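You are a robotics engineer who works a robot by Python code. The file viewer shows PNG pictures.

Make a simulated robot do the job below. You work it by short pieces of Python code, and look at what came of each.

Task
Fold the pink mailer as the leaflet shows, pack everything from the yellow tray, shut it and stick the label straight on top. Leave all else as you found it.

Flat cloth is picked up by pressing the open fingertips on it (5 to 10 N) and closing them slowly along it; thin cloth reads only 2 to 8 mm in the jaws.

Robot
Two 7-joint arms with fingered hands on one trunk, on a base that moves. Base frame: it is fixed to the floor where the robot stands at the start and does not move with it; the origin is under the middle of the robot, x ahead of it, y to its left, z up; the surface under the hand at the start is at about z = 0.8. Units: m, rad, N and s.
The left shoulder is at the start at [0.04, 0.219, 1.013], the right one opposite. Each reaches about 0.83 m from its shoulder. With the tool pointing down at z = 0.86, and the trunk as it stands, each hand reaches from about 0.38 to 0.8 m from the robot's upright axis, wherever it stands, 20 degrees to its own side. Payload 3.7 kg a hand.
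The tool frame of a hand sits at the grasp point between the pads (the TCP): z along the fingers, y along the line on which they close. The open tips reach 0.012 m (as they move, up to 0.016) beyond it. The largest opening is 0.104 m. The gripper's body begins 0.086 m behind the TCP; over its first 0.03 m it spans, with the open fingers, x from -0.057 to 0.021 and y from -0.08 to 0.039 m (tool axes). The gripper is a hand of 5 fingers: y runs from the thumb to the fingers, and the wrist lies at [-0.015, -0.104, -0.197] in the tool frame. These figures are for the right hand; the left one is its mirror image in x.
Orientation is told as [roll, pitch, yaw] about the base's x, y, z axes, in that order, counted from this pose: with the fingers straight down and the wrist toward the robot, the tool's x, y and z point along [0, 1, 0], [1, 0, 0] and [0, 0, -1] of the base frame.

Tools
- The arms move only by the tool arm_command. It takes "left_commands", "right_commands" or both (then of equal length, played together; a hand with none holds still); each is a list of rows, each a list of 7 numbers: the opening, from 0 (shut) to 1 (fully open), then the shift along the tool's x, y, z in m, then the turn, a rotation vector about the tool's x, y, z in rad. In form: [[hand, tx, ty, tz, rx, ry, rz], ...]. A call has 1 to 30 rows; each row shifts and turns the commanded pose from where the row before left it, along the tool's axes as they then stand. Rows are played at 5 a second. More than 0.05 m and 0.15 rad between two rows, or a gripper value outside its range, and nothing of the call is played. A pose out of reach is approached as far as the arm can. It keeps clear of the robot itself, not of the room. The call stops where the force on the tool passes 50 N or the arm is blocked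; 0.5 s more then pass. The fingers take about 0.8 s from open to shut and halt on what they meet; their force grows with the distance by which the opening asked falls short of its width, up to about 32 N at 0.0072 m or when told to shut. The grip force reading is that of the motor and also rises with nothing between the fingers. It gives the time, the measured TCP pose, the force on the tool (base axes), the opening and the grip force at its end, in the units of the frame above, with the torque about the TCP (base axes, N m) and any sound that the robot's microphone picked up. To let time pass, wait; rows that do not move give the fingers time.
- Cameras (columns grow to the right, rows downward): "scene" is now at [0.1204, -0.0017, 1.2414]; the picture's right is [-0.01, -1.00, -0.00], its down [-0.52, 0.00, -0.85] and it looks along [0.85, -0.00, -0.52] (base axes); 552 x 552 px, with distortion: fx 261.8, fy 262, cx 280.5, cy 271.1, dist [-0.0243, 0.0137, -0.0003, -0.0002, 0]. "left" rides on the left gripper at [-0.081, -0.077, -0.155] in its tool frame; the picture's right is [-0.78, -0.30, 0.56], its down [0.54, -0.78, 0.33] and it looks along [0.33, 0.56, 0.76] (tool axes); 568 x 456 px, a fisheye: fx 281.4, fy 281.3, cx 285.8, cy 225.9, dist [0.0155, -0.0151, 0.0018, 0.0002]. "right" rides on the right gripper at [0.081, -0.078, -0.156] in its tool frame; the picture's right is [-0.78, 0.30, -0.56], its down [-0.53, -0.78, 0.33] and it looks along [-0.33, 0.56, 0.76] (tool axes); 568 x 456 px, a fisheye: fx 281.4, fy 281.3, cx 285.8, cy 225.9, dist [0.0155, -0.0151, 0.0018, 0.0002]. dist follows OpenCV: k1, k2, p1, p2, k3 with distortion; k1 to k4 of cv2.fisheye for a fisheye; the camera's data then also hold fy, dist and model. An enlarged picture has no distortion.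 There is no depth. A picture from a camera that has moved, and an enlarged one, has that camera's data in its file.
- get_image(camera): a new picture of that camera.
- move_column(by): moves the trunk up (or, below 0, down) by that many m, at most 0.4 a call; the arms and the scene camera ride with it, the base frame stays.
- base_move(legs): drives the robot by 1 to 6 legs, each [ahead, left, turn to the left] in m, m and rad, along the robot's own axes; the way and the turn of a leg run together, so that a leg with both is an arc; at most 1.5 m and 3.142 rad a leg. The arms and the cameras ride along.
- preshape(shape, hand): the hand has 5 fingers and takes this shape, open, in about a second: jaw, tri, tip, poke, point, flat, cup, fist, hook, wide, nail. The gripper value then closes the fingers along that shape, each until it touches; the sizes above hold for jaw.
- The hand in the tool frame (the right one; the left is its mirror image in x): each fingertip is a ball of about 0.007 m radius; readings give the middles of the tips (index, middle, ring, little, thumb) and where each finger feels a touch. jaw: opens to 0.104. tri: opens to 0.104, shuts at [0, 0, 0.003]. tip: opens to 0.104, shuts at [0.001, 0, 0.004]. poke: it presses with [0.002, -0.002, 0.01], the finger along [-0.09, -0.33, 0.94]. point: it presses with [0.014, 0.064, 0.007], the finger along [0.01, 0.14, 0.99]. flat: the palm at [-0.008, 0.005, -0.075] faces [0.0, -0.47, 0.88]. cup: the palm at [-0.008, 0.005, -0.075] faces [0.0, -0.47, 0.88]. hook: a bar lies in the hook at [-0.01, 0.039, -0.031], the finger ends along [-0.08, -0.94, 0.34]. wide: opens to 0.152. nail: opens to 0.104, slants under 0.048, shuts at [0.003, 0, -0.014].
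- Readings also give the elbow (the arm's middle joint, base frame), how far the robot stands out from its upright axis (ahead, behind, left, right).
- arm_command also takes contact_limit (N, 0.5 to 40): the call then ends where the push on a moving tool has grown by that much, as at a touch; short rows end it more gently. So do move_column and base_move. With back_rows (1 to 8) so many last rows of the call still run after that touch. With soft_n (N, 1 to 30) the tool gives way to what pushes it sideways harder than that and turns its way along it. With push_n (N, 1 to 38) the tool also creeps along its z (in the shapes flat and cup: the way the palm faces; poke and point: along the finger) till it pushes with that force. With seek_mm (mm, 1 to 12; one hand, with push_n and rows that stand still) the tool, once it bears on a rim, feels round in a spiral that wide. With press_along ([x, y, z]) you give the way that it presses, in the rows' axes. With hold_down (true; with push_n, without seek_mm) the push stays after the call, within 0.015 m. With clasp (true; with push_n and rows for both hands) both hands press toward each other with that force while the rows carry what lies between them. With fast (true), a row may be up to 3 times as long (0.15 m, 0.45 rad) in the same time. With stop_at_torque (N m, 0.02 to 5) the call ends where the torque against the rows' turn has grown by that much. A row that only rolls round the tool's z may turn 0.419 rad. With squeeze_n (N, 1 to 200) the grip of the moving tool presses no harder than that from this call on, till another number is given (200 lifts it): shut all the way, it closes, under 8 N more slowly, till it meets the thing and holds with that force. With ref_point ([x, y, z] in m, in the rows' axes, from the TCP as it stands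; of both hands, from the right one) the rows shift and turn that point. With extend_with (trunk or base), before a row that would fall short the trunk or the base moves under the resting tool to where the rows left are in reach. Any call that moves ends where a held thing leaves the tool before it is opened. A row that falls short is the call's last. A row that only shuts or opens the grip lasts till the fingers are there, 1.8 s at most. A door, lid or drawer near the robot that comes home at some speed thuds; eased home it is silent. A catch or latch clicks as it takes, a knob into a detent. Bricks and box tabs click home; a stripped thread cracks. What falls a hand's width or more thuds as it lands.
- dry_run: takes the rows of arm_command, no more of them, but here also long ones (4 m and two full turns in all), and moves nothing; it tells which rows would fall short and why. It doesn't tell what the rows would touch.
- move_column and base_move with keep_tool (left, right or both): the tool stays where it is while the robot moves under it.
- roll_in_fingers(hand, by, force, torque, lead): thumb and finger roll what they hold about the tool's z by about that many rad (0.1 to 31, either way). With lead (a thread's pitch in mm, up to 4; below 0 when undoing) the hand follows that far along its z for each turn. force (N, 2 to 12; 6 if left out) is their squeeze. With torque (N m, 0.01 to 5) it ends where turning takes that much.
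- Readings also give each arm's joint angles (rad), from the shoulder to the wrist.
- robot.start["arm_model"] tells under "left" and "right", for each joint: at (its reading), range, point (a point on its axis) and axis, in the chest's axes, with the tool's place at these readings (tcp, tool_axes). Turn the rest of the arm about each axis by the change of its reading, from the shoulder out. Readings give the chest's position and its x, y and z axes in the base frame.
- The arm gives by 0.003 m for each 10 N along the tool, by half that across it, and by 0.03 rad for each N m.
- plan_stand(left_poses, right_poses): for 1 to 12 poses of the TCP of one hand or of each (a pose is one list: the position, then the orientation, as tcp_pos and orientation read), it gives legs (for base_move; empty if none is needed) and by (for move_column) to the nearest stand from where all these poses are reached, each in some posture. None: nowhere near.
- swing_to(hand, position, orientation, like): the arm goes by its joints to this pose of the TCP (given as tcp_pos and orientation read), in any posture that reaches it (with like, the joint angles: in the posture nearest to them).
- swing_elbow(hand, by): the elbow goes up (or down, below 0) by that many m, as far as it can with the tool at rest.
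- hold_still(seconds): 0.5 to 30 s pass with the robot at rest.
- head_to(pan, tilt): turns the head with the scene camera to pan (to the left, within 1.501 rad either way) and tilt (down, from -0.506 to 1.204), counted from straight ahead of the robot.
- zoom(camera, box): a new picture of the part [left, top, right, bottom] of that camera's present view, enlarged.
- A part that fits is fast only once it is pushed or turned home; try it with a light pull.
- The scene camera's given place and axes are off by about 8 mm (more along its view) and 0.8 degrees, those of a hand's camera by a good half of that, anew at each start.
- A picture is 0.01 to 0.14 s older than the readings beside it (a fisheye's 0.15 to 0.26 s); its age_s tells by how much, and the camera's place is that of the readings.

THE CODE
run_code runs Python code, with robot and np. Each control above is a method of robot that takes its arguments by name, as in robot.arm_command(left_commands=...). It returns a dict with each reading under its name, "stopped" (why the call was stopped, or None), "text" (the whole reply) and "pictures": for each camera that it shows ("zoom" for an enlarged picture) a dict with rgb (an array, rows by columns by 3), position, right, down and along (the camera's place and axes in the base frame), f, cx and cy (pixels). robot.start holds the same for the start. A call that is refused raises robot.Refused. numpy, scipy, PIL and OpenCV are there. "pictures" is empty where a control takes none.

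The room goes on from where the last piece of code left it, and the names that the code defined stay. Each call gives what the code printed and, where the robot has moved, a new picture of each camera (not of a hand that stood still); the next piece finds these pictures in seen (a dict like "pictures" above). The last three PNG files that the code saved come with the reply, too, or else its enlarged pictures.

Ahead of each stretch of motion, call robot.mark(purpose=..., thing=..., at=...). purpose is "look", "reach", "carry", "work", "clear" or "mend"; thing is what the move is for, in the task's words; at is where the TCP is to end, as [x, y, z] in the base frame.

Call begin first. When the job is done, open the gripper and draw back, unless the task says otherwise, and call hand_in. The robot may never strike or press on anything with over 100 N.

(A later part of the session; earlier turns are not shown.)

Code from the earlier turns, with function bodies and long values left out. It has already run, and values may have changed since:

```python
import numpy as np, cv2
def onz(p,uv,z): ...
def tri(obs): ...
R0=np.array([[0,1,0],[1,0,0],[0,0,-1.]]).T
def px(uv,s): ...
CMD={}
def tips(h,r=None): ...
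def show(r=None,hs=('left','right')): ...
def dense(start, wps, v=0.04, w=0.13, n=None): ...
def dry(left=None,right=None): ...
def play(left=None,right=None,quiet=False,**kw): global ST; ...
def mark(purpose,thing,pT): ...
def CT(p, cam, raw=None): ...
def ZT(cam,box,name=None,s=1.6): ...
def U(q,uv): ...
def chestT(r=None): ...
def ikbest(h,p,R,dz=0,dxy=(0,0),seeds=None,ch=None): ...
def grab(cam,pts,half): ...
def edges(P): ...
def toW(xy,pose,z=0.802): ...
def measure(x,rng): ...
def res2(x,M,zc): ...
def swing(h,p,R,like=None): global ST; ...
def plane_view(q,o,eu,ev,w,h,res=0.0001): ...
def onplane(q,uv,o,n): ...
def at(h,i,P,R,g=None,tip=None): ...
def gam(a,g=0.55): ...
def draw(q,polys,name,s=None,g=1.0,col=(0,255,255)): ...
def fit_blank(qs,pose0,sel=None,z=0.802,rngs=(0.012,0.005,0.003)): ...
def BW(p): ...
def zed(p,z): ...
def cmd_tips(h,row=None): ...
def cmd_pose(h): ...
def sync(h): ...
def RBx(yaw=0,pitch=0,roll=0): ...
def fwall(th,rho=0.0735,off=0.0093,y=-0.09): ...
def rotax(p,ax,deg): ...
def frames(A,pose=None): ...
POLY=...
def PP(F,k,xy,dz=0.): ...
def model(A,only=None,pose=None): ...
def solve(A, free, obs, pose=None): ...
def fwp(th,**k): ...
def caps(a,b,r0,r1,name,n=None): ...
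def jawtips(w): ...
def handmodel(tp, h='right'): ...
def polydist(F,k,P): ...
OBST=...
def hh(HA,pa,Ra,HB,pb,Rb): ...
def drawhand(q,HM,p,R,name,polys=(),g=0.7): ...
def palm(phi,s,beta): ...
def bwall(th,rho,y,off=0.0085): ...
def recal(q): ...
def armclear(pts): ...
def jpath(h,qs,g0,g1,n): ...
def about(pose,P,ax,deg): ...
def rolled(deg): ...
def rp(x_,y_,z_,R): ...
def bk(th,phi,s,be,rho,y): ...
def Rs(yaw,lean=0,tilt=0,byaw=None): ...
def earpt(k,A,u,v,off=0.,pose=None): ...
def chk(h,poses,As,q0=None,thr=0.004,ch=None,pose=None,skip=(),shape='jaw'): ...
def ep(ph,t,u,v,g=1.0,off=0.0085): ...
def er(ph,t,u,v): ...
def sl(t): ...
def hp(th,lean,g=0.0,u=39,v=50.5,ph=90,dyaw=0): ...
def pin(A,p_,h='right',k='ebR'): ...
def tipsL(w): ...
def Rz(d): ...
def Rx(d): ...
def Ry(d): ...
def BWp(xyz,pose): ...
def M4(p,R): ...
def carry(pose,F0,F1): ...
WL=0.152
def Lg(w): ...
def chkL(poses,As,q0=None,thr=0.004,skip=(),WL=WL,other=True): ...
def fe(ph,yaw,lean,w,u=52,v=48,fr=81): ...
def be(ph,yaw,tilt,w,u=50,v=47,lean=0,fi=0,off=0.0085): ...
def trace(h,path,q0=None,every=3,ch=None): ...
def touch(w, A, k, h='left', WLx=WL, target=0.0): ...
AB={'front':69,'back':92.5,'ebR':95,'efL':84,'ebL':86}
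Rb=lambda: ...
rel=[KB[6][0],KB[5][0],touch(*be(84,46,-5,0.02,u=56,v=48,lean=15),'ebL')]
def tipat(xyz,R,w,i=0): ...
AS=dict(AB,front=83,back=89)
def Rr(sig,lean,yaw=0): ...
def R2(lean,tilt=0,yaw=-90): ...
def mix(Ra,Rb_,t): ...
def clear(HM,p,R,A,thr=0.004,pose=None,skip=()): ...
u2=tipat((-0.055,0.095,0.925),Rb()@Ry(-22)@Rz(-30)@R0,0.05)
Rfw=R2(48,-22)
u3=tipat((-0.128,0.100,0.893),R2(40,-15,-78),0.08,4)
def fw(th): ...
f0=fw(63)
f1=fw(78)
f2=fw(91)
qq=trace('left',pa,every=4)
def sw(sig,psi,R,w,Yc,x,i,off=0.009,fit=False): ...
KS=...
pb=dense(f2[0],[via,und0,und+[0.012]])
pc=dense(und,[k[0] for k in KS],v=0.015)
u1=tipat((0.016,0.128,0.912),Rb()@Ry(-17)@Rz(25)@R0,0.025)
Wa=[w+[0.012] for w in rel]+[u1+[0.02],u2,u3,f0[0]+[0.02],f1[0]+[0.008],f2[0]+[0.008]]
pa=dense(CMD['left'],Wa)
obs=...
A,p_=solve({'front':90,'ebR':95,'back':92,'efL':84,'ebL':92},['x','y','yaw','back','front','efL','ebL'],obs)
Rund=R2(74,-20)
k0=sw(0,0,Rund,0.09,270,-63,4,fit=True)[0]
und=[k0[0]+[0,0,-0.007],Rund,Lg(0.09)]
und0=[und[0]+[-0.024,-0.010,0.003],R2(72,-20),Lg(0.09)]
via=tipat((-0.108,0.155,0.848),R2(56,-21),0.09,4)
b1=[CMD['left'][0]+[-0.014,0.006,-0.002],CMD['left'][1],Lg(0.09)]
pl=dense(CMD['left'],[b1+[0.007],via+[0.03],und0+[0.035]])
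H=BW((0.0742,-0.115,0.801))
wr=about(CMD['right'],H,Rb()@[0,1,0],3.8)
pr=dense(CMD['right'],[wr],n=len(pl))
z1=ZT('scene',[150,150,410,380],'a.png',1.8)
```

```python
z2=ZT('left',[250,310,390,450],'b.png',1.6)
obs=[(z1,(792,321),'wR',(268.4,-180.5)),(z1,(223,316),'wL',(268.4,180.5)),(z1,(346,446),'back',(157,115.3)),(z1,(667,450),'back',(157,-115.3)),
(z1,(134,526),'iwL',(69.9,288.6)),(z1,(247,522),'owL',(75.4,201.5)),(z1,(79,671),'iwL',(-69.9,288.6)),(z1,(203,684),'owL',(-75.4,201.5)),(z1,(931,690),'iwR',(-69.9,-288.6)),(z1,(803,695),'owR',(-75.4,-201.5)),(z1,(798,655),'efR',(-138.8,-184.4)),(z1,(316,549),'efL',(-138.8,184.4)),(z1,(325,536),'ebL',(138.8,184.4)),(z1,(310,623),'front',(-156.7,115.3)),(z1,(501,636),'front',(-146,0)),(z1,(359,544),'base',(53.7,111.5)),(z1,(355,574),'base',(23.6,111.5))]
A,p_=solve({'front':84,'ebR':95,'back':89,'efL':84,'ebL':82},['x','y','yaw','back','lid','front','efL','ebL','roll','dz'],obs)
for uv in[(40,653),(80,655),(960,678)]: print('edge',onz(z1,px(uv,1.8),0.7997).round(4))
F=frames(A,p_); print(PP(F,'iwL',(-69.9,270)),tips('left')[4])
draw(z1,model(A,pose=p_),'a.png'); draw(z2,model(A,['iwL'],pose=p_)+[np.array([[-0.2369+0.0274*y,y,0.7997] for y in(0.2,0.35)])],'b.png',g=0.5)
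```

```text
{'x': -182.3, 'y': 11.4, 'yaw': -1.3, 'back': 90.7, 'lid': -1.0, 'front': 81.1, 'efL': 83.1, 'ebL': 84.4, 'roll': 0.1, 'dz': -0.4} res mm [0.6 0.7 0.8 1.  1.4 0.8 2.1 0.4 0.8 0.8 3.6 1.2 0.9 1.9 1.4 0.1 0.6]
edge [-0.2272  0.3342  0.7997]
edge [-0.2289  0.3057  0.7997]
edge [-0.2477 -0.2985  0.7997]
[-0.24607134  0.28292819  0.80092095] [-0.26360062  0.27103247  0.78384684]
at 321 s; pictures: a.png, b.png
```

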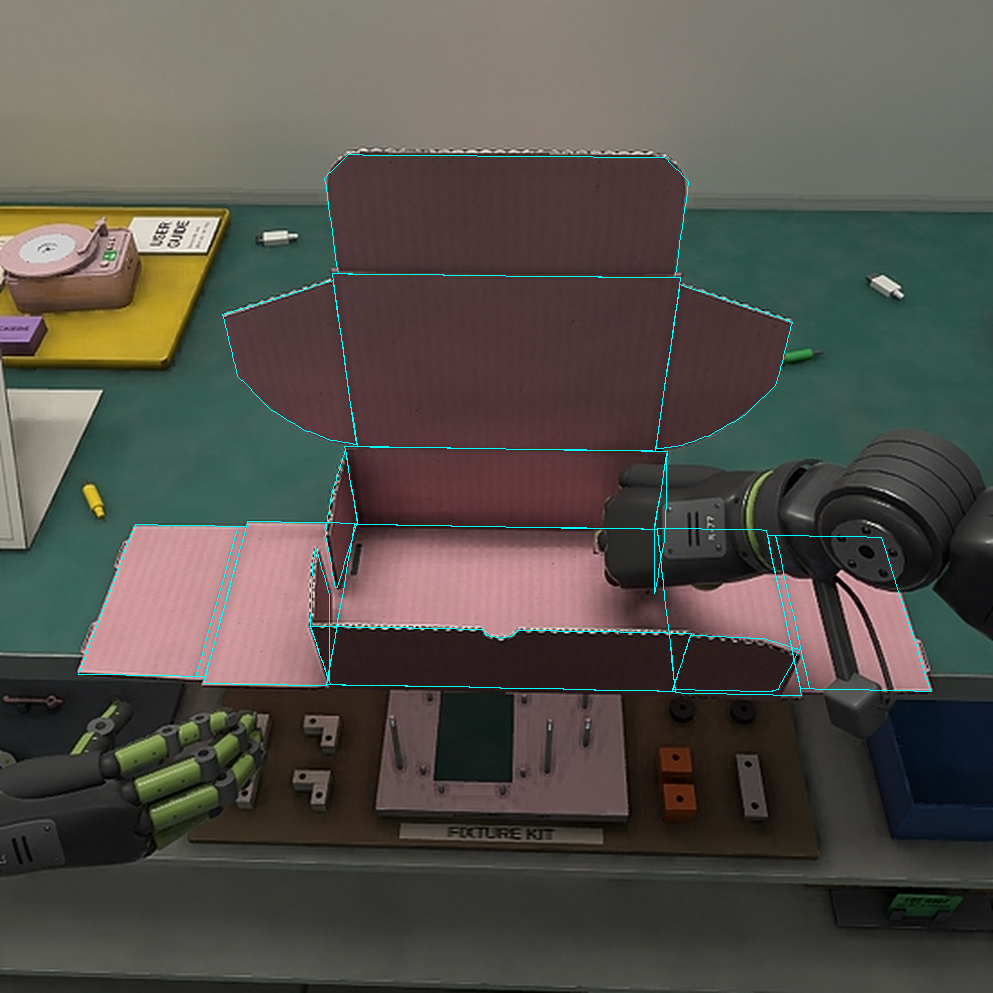

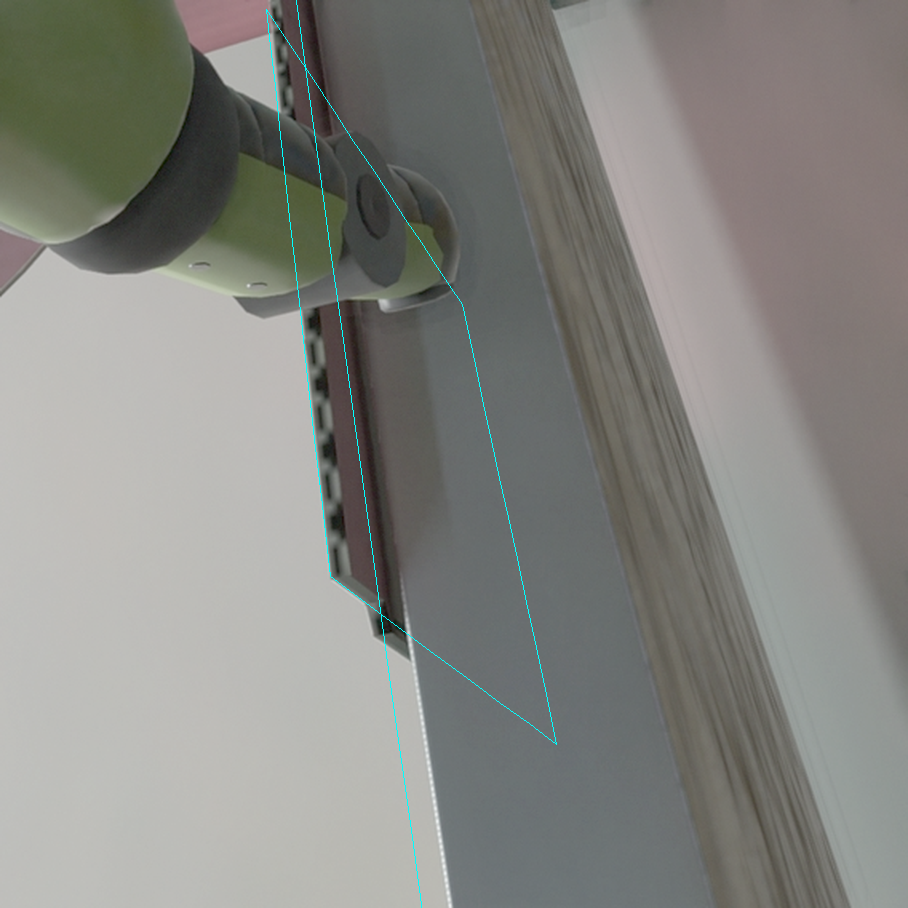

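```python
BL=p_.copy(); AS={'front':81,'back':90,'ebR':95,'efL':84,'ebL':84}
Rund=R2(74,-20)
KS=[sw(0,0,Rund,0.09,270,-62,4,fit=True),sw(10,0,R2(73,-19),0.09,271,-56,4,fit=True),sw(26,0,R2(69,-18),0.09,272,-47,4,fit=True)]
und=[KS[0][0][0]+[0,0,-0.006],Rund,Lg(0.09)]
mark('work','left side wall of the pink mailer',KS[-1][0][0])
pa=dense(CMD['left'],[und+[0.012],KS[0][0]+[0.005],KS[1][0]+[0.01],KS[2][0]+[0.012]])
r=play(left=pa,contact_limit=10); show(hs=['right'])
z1=ZT('scene',[150,150,410,380],'a.png',1.8)
```

```text
t 325.9 stopped None
left pos [-241.6  223.7  864.2] ypr [-108.1   -6.6   69.8] F [0.2 0.7 0. ] Tq [-0.01 -0.    0.  ] w 0.0895 ff 0.0 elb [-627.  516. 1022.] q [0.384, 1.155, -0.824, 1.792, -0.386, 0.471, 0.089]
  | left_touch: [-, -, -, -, [0.0047, -0.0489, -0.012]]
  | right_touch: [[0.0072, 0.0023, 0.0044], [-0.0094, -0.0037, 0.003], [-0.0265, -0.0063, -0.0011], -, [0.0002, -0.0028, 0.0019]]
  | left joints allow a turn about the tool's z of: [2.443, -2.269]
t 325.9 stopped None
right pos [-170.5  -93.7  837.4] ypr [ 89.8   2.7 -39.2] F [-1.7 -0.9  2.8] Tq [ 0.02  0.03 -0.04] w 0.0 ff 28.3 elb [-486. -402. 1012.] q [0.939, 0.721, -1.168, 1.698, 1.072, -0.717, -0.925]
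  | left_touch: [-, -, -, -, [0.0047, -0.0489, -0.012]]
  | right_touch: [[0.0072, 0.0023, 0.0044], [-0.0094, -0.0037, 0.003], [-0.0265, -0.0063, -0.0011], -, [0.0002, -0.0028, 0.0019]]
  | left joints allow a turn about the tool's z of: [2.443, -2.269]
at 326 s; pictures: scene, left, a.png
```

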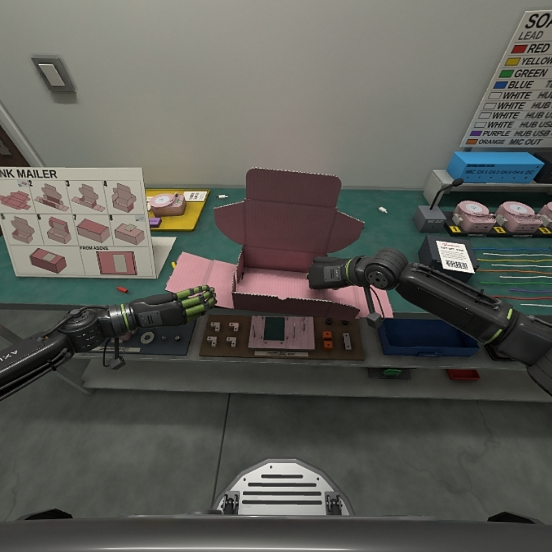

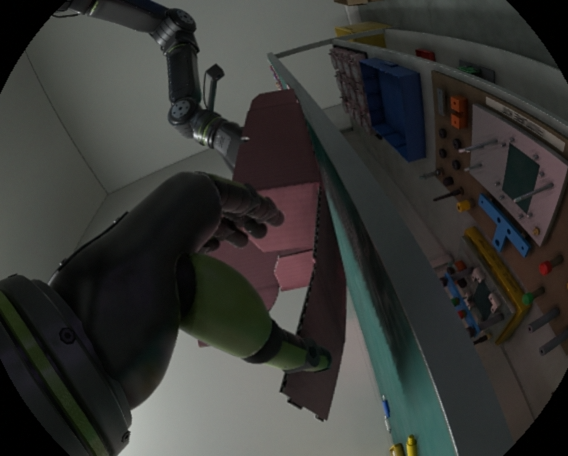

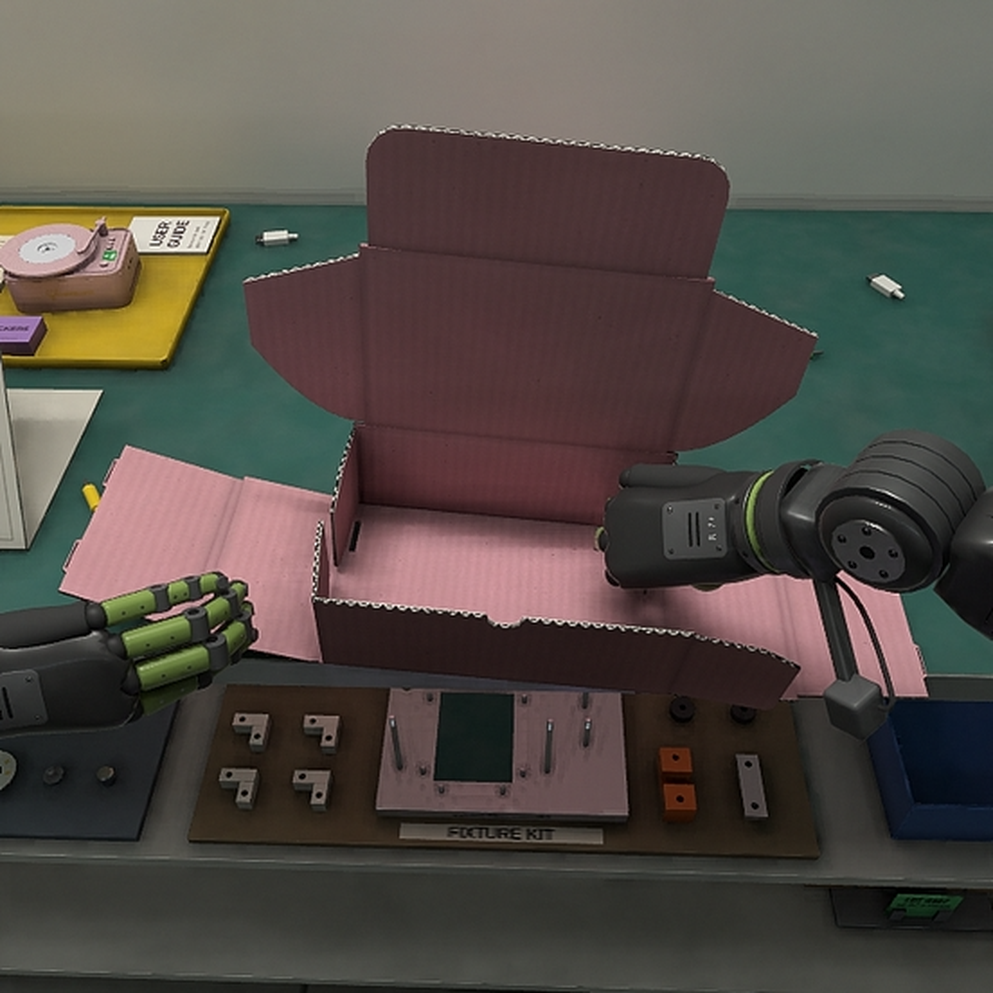

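```python
obs=[(z1,(818,337),'wR',(268.4,-180.5)),(z1,(243,281),'wL',(268.4,180.5)),(z1,(356,422),'back',(157,115.3)),(z1,(678,453),'back',(157,-115.3)),
(z1,(127,446),'iwL',(69.9,288.6)),(z1,(246,477),'owL',(75.4,201.5)),(z1,(59,589),'iwL',(-69.9,288.6)),(z1,(927,695),'iwR',(-69.9,-288.6)),(z1,(799,698),'owR',(-75.4,-201.5)),(z1,(801,666),'efR',(-138.8,-184.4)),(z1,(321,521),'efL',(-138.8,184.4)),(z1,(313,597),'front',(-156.7,115.3)),(z1,(506,624),'front',(-146,0)),(z1,(359,521),'base',(53.7,111.5)),(z1,(353,550),'base',(23.6,111.5)),(z1,(322,661),'base',(-74.2,117.5))]
A,p_=solve(dict(AS,owL=8,roll=6),['x','y','yaw','back','front','roll','dz','owL','spL','owR'],obs)
draw(z1,model(A,pose=p_),'a.png'); print(pin(A,p_))
F=frames(A,p_); print(PP(F,'base',(0,-117.5)),PP(F,'base',(0,117.5)), ((tips('left')-F['iwL'][:3,3])@F['iwL'][:3,:3]*1000).round())
```

```text
{'x': -178.9, 'y': 12.4, 'yaw': -3.0, 'back': 91.5, 'front': 80.3, 'roll': 4.9, 'dz': 8.9, 'owL': 9.2, 'spL': 9.5, 'owR': 5.9} res mm [0.8 1.3 0.8 0.6 1.6 0.1 1.9 1.5 1.  3.7 1.2 1.9 2.1 0.  0.6 1.4]
[ 35.6 -58.3   7.3]
[-0.18509849 -0.10452771  0.79991964] [-0.17273164  0.1292982   0.81985709] [[-86. 172.  37.]
 [-79. 179.  51.]
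 [-76. 187.  67.]
 [-86. 200.  83.]
 [-58. 262.  -8.]]
at 326 s; pictures: a.png
```

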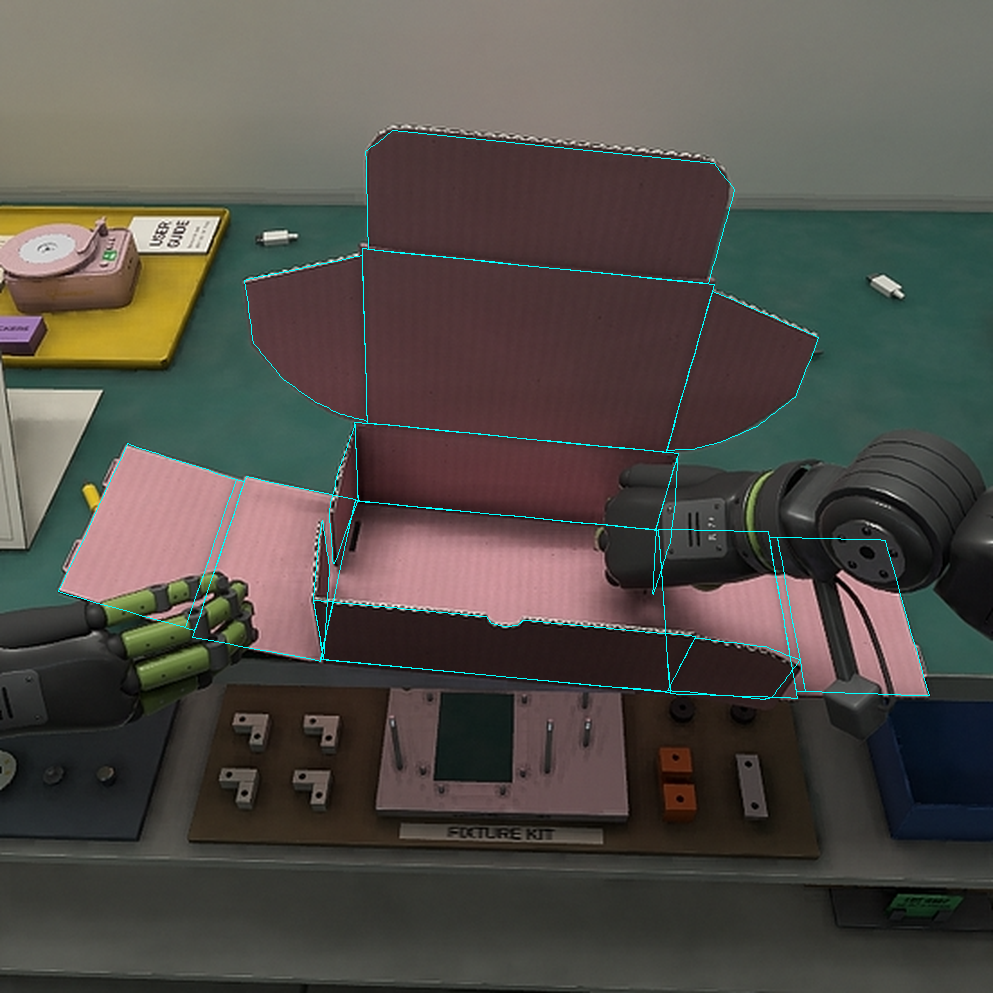

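```python
BL=p_.copy(); BL[1]+=0.001
KS=[sw(27,14,R2(66,-16),0.09,267,-48,4,fit=True),sw(43,20,R2(61,-14),0.08,270,-36,4,fit=True)]
pl=dense(CMD['left'],[k[0] for k in KS],v=0.01)
_=chkL([k[0] for k in KS],[k[1] for k in KS],thr=0.008)
wr=[CMD['right'][0]+[-0.002,0.004,-0.009],CMD['right'][1],0.0]
pr=dense(CMD['right'],[wr],n=4); pl=[CMD['left']]*2+pl; pr=pr+[wr]*(len(pl)-4)
r=play(pl,pr)
z1=ZT('scene',[150,150,410,380],'a.png',1.8)
```

```text
[-232.  215.  880.] q [ 0.55  1.17 -0.96  1.82 -0.49  0.42  0.29] e0 elb [-610.  518. 1039.] ['iwL:thumb2 -0(-75,283,-9)'] [] ring3-middle1 209
[-218.  188.  922.] q [ 0.95  1.18 -1.27  1.9  -0.75  0.31  0.77] e0 elb [-577.  518. 1076.] ['iwL:thumb3 0(-36,270,-9)'] [] index3-middle1 187
t 328.4 stopped None
left pos [-218.4  188.   923. ] ypr [-105.3   -7.    61.7] F [-0.1  0.7  0.1] Tq [-0.03  0.02  0.04] w 0.0955 ff 0.1 elb [-577.  517. 1076.] q [0.953, 1.185, -1.272, 1.906, -0.737, 0.307, 0.77]
right pos [-171.1  -88.5  834.1] ypr [ 89.8   2.4 -39.8] F [ 0.4 -0.5 12.3] Tq [-0.09 -0.1  -0.05] w 0.0 ff 28.1 elb [-486. -401. 1005.] q [0.929, 0.709, -1.168, 1.695, 1.045, -0.705, -0.911]
  | left_touch: [-, -, -, -, [0.0039, -0.0472, -0.0242]]
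  | right_touch: [[0.007, 0.0006, 0.0024], [-0.0109, -0.0029, 0.0031], [-0.0256, -0.0056, -0.0014], -, [-0.0014, -0.0036, 0.003]]
  | left joints allow a turn about the tool's z of: [3.316, -2.094]
  | right joints allow a turn about the tool's z of: [1.571, -3.491]
at 329 s; pictures: scene, right, left, a.png
```

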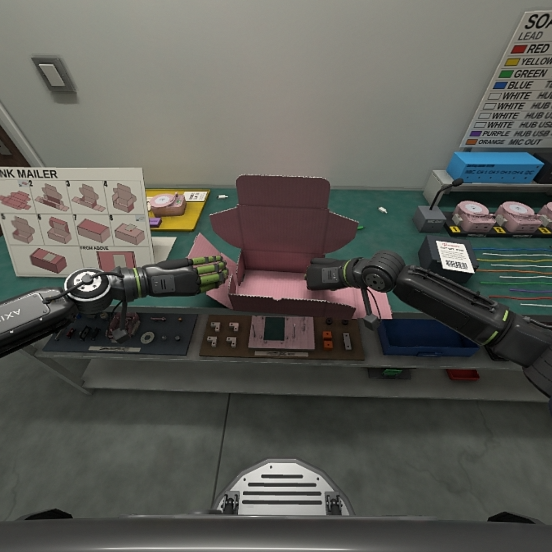

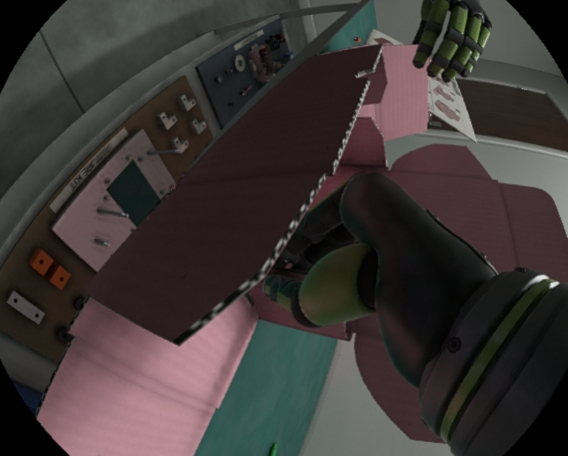

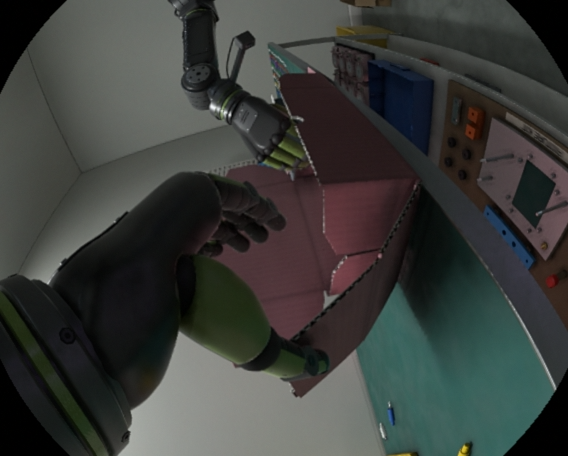

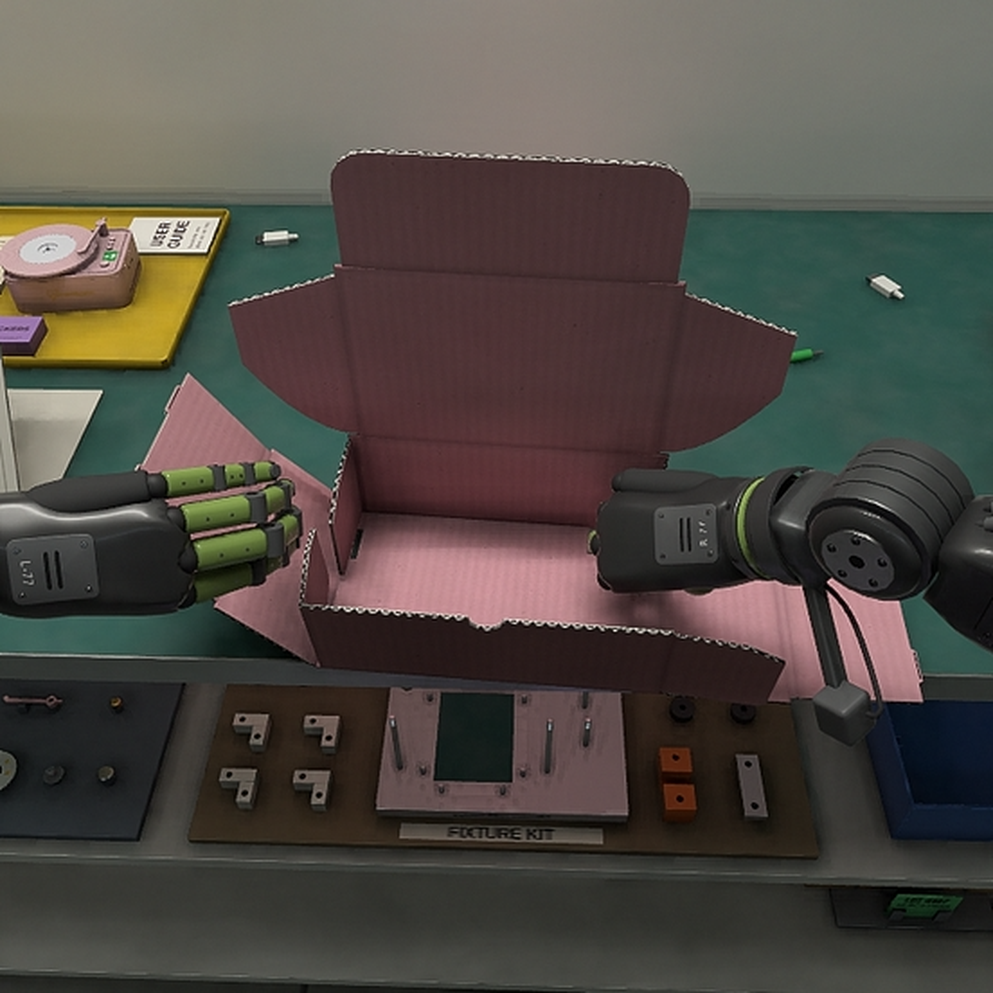

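```python
gl=CT(seen['left'],'left',seen['left']); gl['s']=1
obs=[(z1,(797,334),'wR',(268.4,-180.5)),(z1,(228,304),'wL',(268.4,180.5)),(z1,(349,433),'back',(157,115.3)),(z1,(668,454),'back',(157,-115.3)),
(z1,(189,373),'iwL',(69.9,288.6)),(z1,(274,449),'owL',(75.4,201.5)),(z1,(215,609),'owL',(-75.4,201.5)),(z1,(920,701),'iwR',(-69.9,-288.6)),(z1,(789,701),'owR',(-75.4,-201.5)),(z1,(784,661),'efR',(-138.8,-184.4)),(z1,(314,529),'efL',(-138.8,184.4)),(z1,(300,603),'front',(-156.7,115.3)),(z1,(485,627),'front',(-146,0)),(z1,(361,528),'base',(53.7,111.5)),(z1,(356,557),'base',(23.6,111.5)),(z1,(317,665),'base',(-74.2,117.5)),(z1,(333,498),'ebL',(138.8,184.4))]
A,p_=solve(dict(AS,owL=38,spL=15,roll=1),['x','y','yaw','back','front','roll','dz','owL','spL','owR','efL','ebL'],obs)
draw(z1,model(A,pose=p_),'a.png'); print(pin(A,p_))
F=frames(A,p_); print(PP(F,'base',(0,-117.5)),PP(F,'base',(0,117.5)), ((tips('left')-F['iwL'][:3,3])@F['iwL'][:3,:3]*1000).round())
draw(gl,model(A,pose=p_),'b.png',s=1.6,g=0.7)
```

```text
{'x': -172.8, 'y': 15.6, 'yaw': -5.4, 'back': 90.2, 'front': 80.7, 'roll': 0.5, 'dz': -2.7, 'owL': 43.4, 'spL': 14.4, 'owR': 2.8, 'efL': 83.4, 'ebL': 88.3} res mm [ 2.4  6.7  2.1  0.7  0.8  1.2  2.6  1.1  0.9  2.3  0.5  1.2  0.7  0.9
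  1.4  1.3 12.8]
[ 34.6 -61.6   6.9]
[-0.18381472 -0.10137345  0.79725994] [-0.16174838  0.13257854  0.79939161] [[-69. 225.  83.]
 [-61. 238.  89.]
 [-55. 253.  97.]
 [-61. 271. 104.]
 [-52. 273.  -5.]]
at 329 s; pictures: a.png, b.png
```

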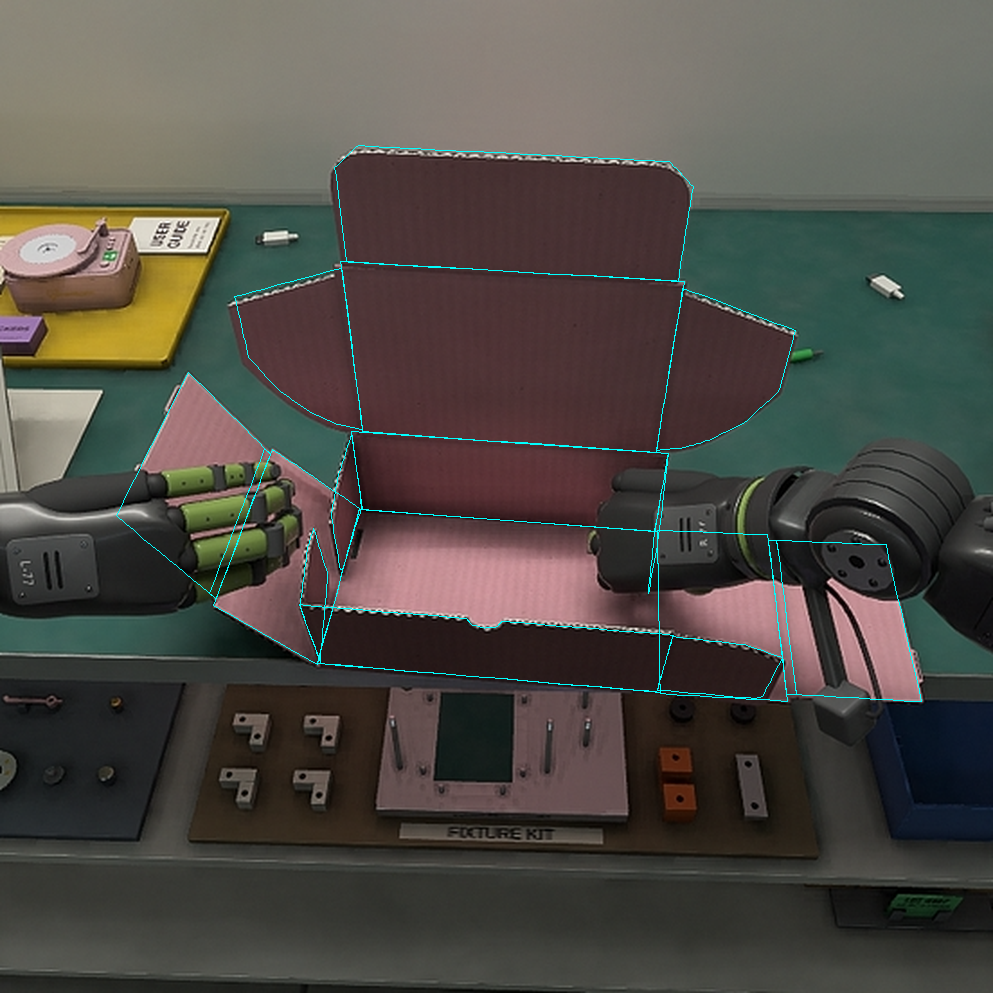

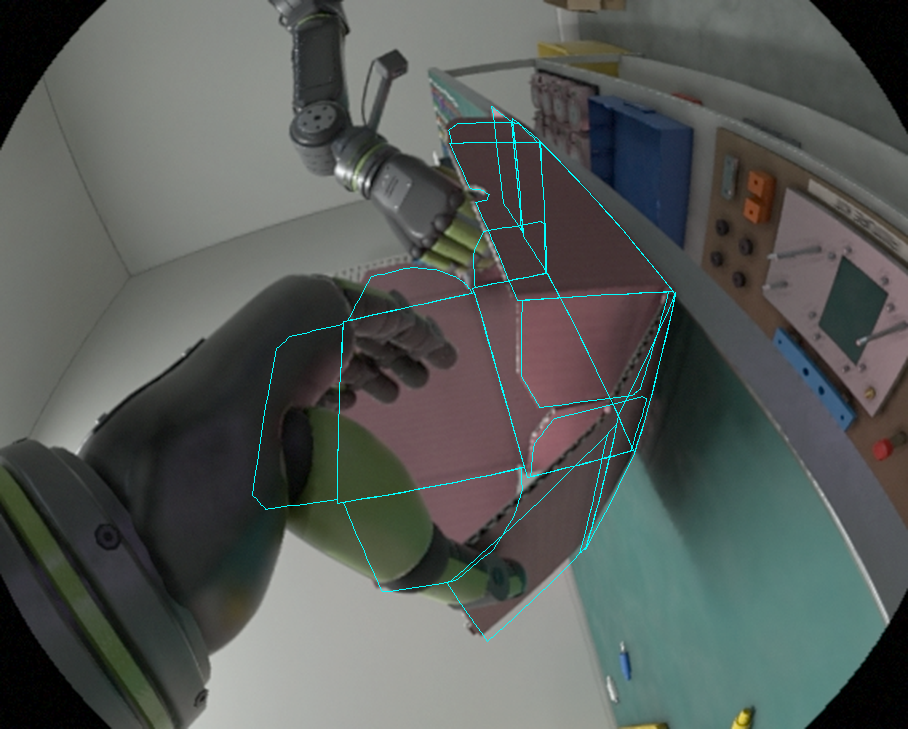

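```python
A,p_=solve(dict(AS,owL=38,spL=15,roll=1),['x','y','yaw','back','front','roll','owL','spL','owR','efL'],obs[:-1])
BL=p_.copy()
KS=[sw(46,15,R2(60,-29),0.085,272,-50,4,fit=True),sw(53,16,R2(58,-30),0.075,273,-35,4,fit=True)]
_=chkL([k[0] for k in KS],[k[1] for k in KS],thr=0.008)
pl=dense(CMD['left'],[k[0] for k in KS],v=0.01)
H=BW((0.0742,-0.115,0.801)); wr=about(CMD['right'],H,Rb()@[0,1,0],1.5); wr[0]=wr[0]+[0.0015,0,0.0065]
pr=[CMD['right']]*(len(pl)-1)+dense(CMD['right'],[wr],n=3); pl=pl+[pl[-1]]*2
r=play(pl,pr)
z1=ZT('scene',[150,150,410,380],'a.png',1.8)
```

```text
{'x': -174.6, 'y': 15.2, 'yaw': -5.2, 'back': 92.5, 'front': 80.6, 'roll': 0.2, 'owL': 44.1, 'spL': 14.2, 'owR': 1.4, 'efL': 83.9} res mm [0.3 0.8 0.8 0.7 1.3 1.3 2.2 2.4 0.5 3.  0.3 1.9 0.6 0.9 1.6 0.8]
[-231.  197.  932.] q [ 0.84  1.13 -1.09  1.68 -0.44  0.79  0.46] e0 elb [-575.  512. 1059.] ['iwL:thumb3 0(-50,272,-9)'] [] index3-middle1 200
[-215.  184.  945.] q [ 0.93  1.08 -1.13  1.62 -0.48  0.81  0.56] e0 elb [-555.  503. 1059.] ['iwL:thumb3 -0(-35,273,-9)'] [] index3-middle1 192
t 331.5 stopped None
left pos [-214.1  184.5  943.7] ypr [-121.3  -15.4   61.7] F [-0.2  0.5  0.1] Tq [-0.02  0.    0.  ] w 0.0758 ff 0.1 elb [-557.  499. 1054.] q [0.899, 1.079, -1.08, 1.635, -0.503, 0.819, 0.581]
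right pos [-169.5  -89.1  836.8] ypr [ 89.7   2.5 -37.8] F [-0.1  0.2  2.3] Tq [-0.02 -0.04  0.  ] w 0.0 ff 28.3 elb [-481. -403. 1009.] q [0.946, 0.707, -1.168, 1.684, 1.089, -0.733, -0.92]
  | left_touch: [-, -, -, -, [0.0033, -0.039, 0.0051]]
  | right_touch: [[0.0074, 0.0016, 0.0041], [-0.0115, -0.0024, 0.0028], [-0.0273, -0.006, -0.0006], -, [-0.0016, -0.0043, 0.0031]]
  | left joints allow a turn about the tool's z of: [2.967, -2.618]
  | right joints allow a turn about the tool's z of: [1.745, -3.491]
at 332 s; pictures: scene, left, a.png
```

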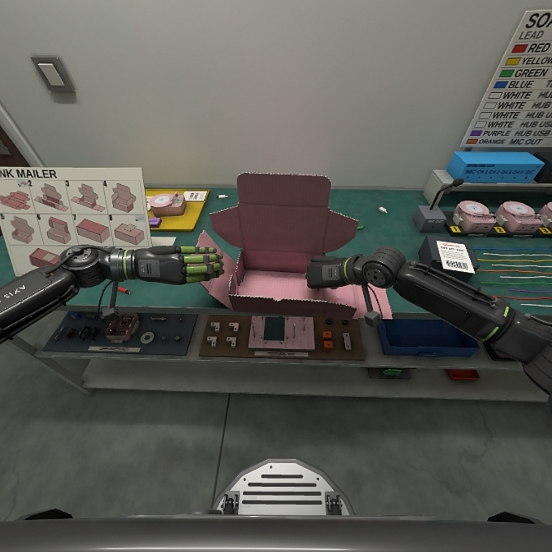

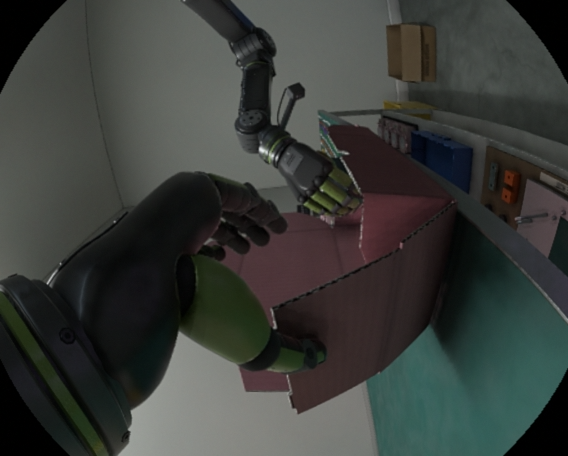

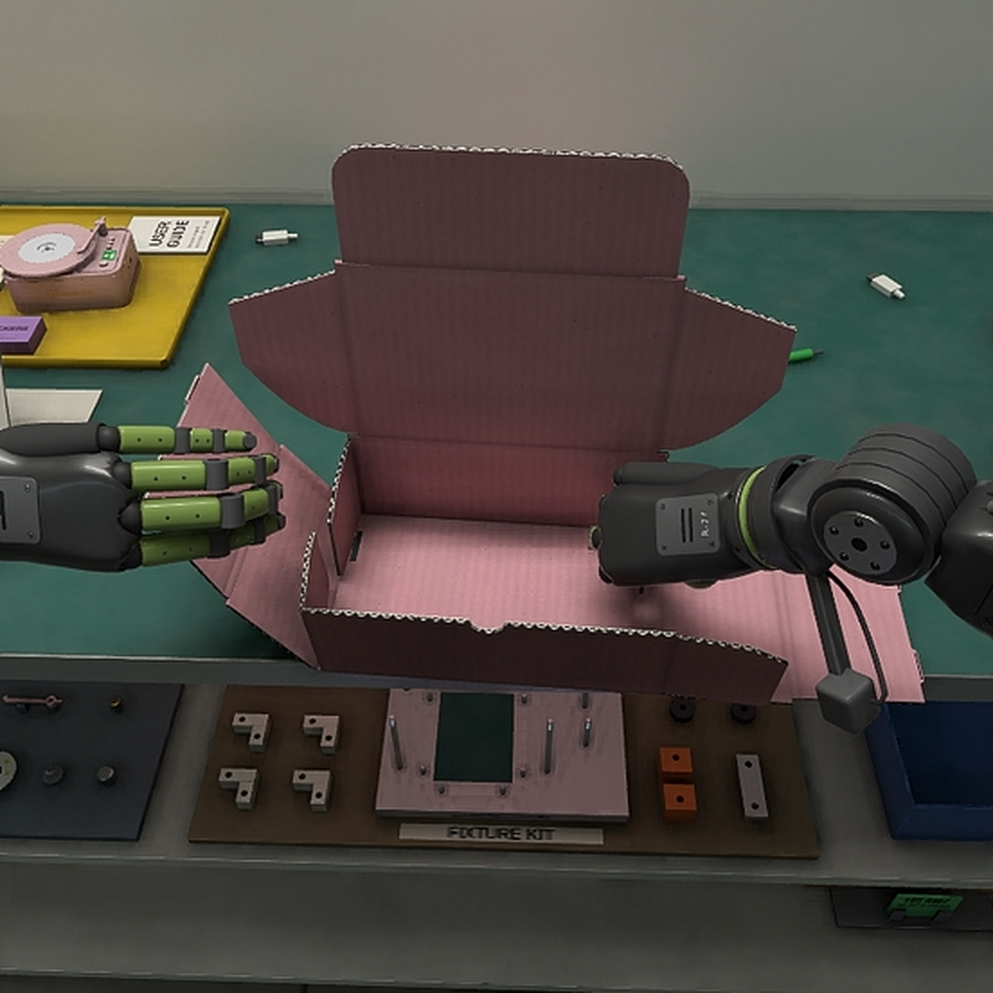

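```python
gl=CT(seen['left'],'left',seen['left']); gl['s']=1
obs=[(z1,(796,328),'wR',(268.4,-180.5)),(z1,(228,301),'wL',(268.4,180.5)),(z1,(348,434),'back',(157,115.3)),(z1,(669,452),'back',(157,-115.3)),
(z1,(207,363),'iwL',(69.9,288.6)),(z1,(283,444),'owL',(75.4,201.5)),(z1,(227,605),'owL',(-75.4,201.5)),(z1,(924,701),'iwR',(-69.9,-288.6)),(z1,(793,701),'owR',(-75.4,-201.5)),(z1,(787,663),'efR',(-138.8,-184.4)),(z1,(314,533),'efL',(-138.8,184.4)),(z1,(301,607),'front',(-156.7,115.3)),(z1,(487,630),'front',(-146,0)),(z1,(361,531),'base',(53.7,111.5)),(z1,(355,560),'base',(23.6,111.5)),(z1,(319,669),'base',(-74.2,117.5)),
(gl,(298,414),'iwL',(69.9,288.6)),(gl,(272,308),'iwL',(-69.9,288.6)),(gl,(246,391),'wL',(268.4,180.5))]
A,p_=solve(dict(AS,owL=52,spL=15),['x','y','yaw','back','front','roll','owL','spL','owR','efL','lid'],obs)
Pw,e=tri([U(z1,(228,301)),U(gl,(246,391))]); Pi,e2=tri([U(z1,(207,363)),U(gl,(298,414))])
F=frames(A,p_); inb=lambda P:((P-F['base'][:3,3])@F['base'][:3,:3]*1000).round(1); print(inb(Pw),e,inb(Pi),e2)
```

```text
{'x': -176.6, 'y': 14.5, 'yaw': -4.6, 'back': 90.4, 'front': 80.7, 'roll': 0.3, 'owL': 53.5, 'spL': 10.2, 'owR': 1.8, 'efL': 83.9, 'lid': 0.7} res mm [1.  1.  0.7 0.4 1.4 0.7 1.1 1.6 0.5 3.4 0.4 2.1 0.8 0.7 1.4 0.5 0.3 0.1
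 0.8]
[ 70.4 180.9 194.7] [0.00027267936217305046, 0.00027267936217299793] [ 69.  205.7 145.1] [0.0004936659422144894, 0.0004936659422143632]
at 332 s; pictures: none, as the robot has not moved
```

```python
BL=p_.copy(); AS.update(back=88)
KS=[sw(66,11,R2(55,-26),0.07,275,-33,4,fit=True),sw(80,12,R2(50,-22),0.06,276,-30,4,fit=True),sw(90,18,R2(46,-19),0.05,275,-28,4,fit=True)]
_=chkL([k[0] for k in KS],[k[1] for k in KS],thr=0.008)
pl=dense(CMD['left'],[k[0] for k in KS],v=0.011)
H=BW((0.0742,-0.115,0.801)); wr=about(CMD['right'],H,Rb()@[0,1,0],3.0); wr[0]=wr[0]+[0,0,-0.0005]
pl=[CMD['left']]*2+pl; pr=dense(CMD['right'],[wr],n=2); pr=pr+[wr]*(len(pl)-2)
r=play(pl,pr)
z1=ZT('scene',[150,150,410,380],'a.png',1.8)
```

```text
[-215.  158.  959.] q [ 1.02  1.08 -1.18  1.75 -0.63  0.65  0.82] e0 elb [-547.  503. 1069.] ['iwL:thumb3 -0(-33,275,-9)'] [] index3-middle1 171
[-211.  122.  969.] q [ 1.21  1.02 -1.36  1.81 -0.83  0.52  1.16] e0 elb [-519.  492. 1091.] ['iwL:thumb3 0(-30,276,-9)'] [] index3-palm 142
[-208.   91.  967.] q [ 1.37  0.94 -1.53  1.83 -0.99  0.43  1.44] e0 elb [-492.  476. 1111.] ['iwL:thumb3 0(-28,275,-9)'] [] index3-palm 114
t 334.9 stopped None
left pos [-208.4   91.7  965.4] ypr [-108.8  -13.2   47.7] F [-0.2  0.8  0.2] Tq [0.05 0.01 0.01] w 0.0525 ff 0.1 elb [-495.  476. 1107.] q [1.347, 0.942, -1.501, 1.829, -0.995, 0.443, 1.436]
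right pos [-168.7  -89.7  838.3] ypr [ 89.6   1.9 -34.7] F [-1.5  0.3  4.4] Tq [-0.04 -0.09 -0.02] w 0.0 ff 27.7 elb [-478. -397. 1012.] q [0.974, 0.693, -1.164, 1.649, 1.166, -0.773, -0.944]
  | left_touch: [-, -, -, -, [-0.0013, -0.03, 0.0067]]
  | right_touch: [[0.0063, 0.0008, 0.0038], [-0.0113, -0.003, 0.003], [-0.027, -0.0068, -0.0009], -, [-0.0007, -0.0024, 0.0034]]
  | left joints allow a turn about the tool's z of: [4.014, -3.316]
  | right joints allow a turn about the tool's z of: [1.92, -2.443]
at 335 s; pictures: scene, right, left, a.png
```

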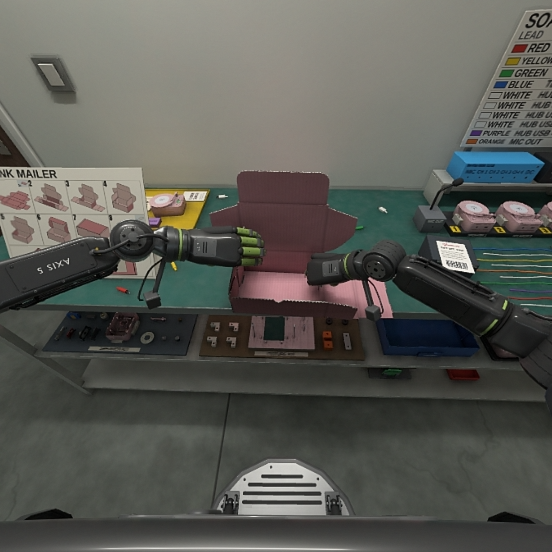

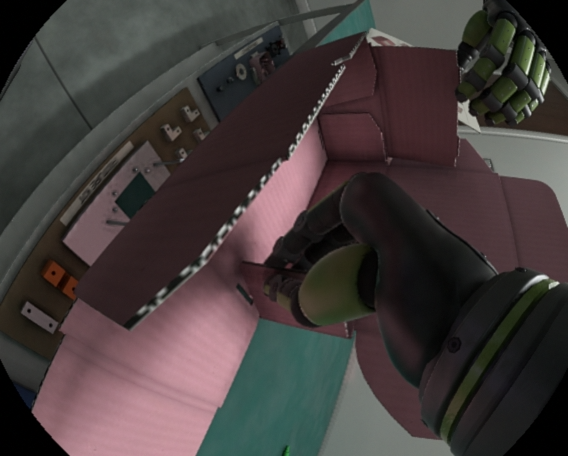

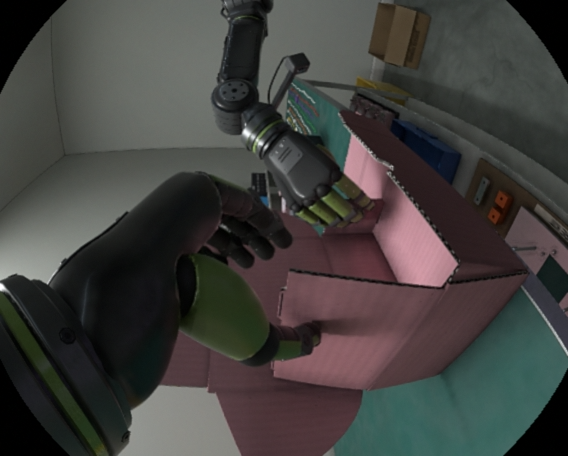

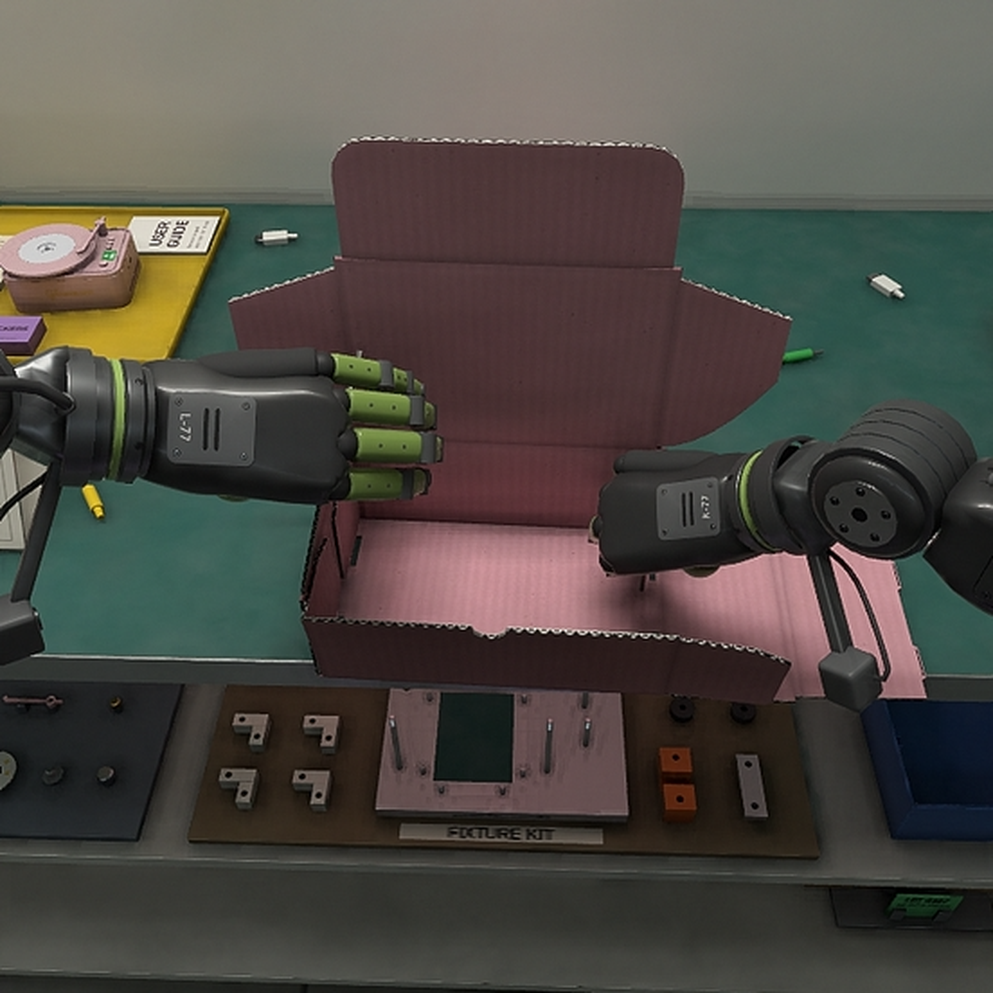

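```python
z2=ZT('right',[300,20,480,200],'b.png',1.6)
z3=ZT('left',[260,190,540,410],'c.png',1.6)
```

```text
at 335 s; pictures: b.png, c.png
```

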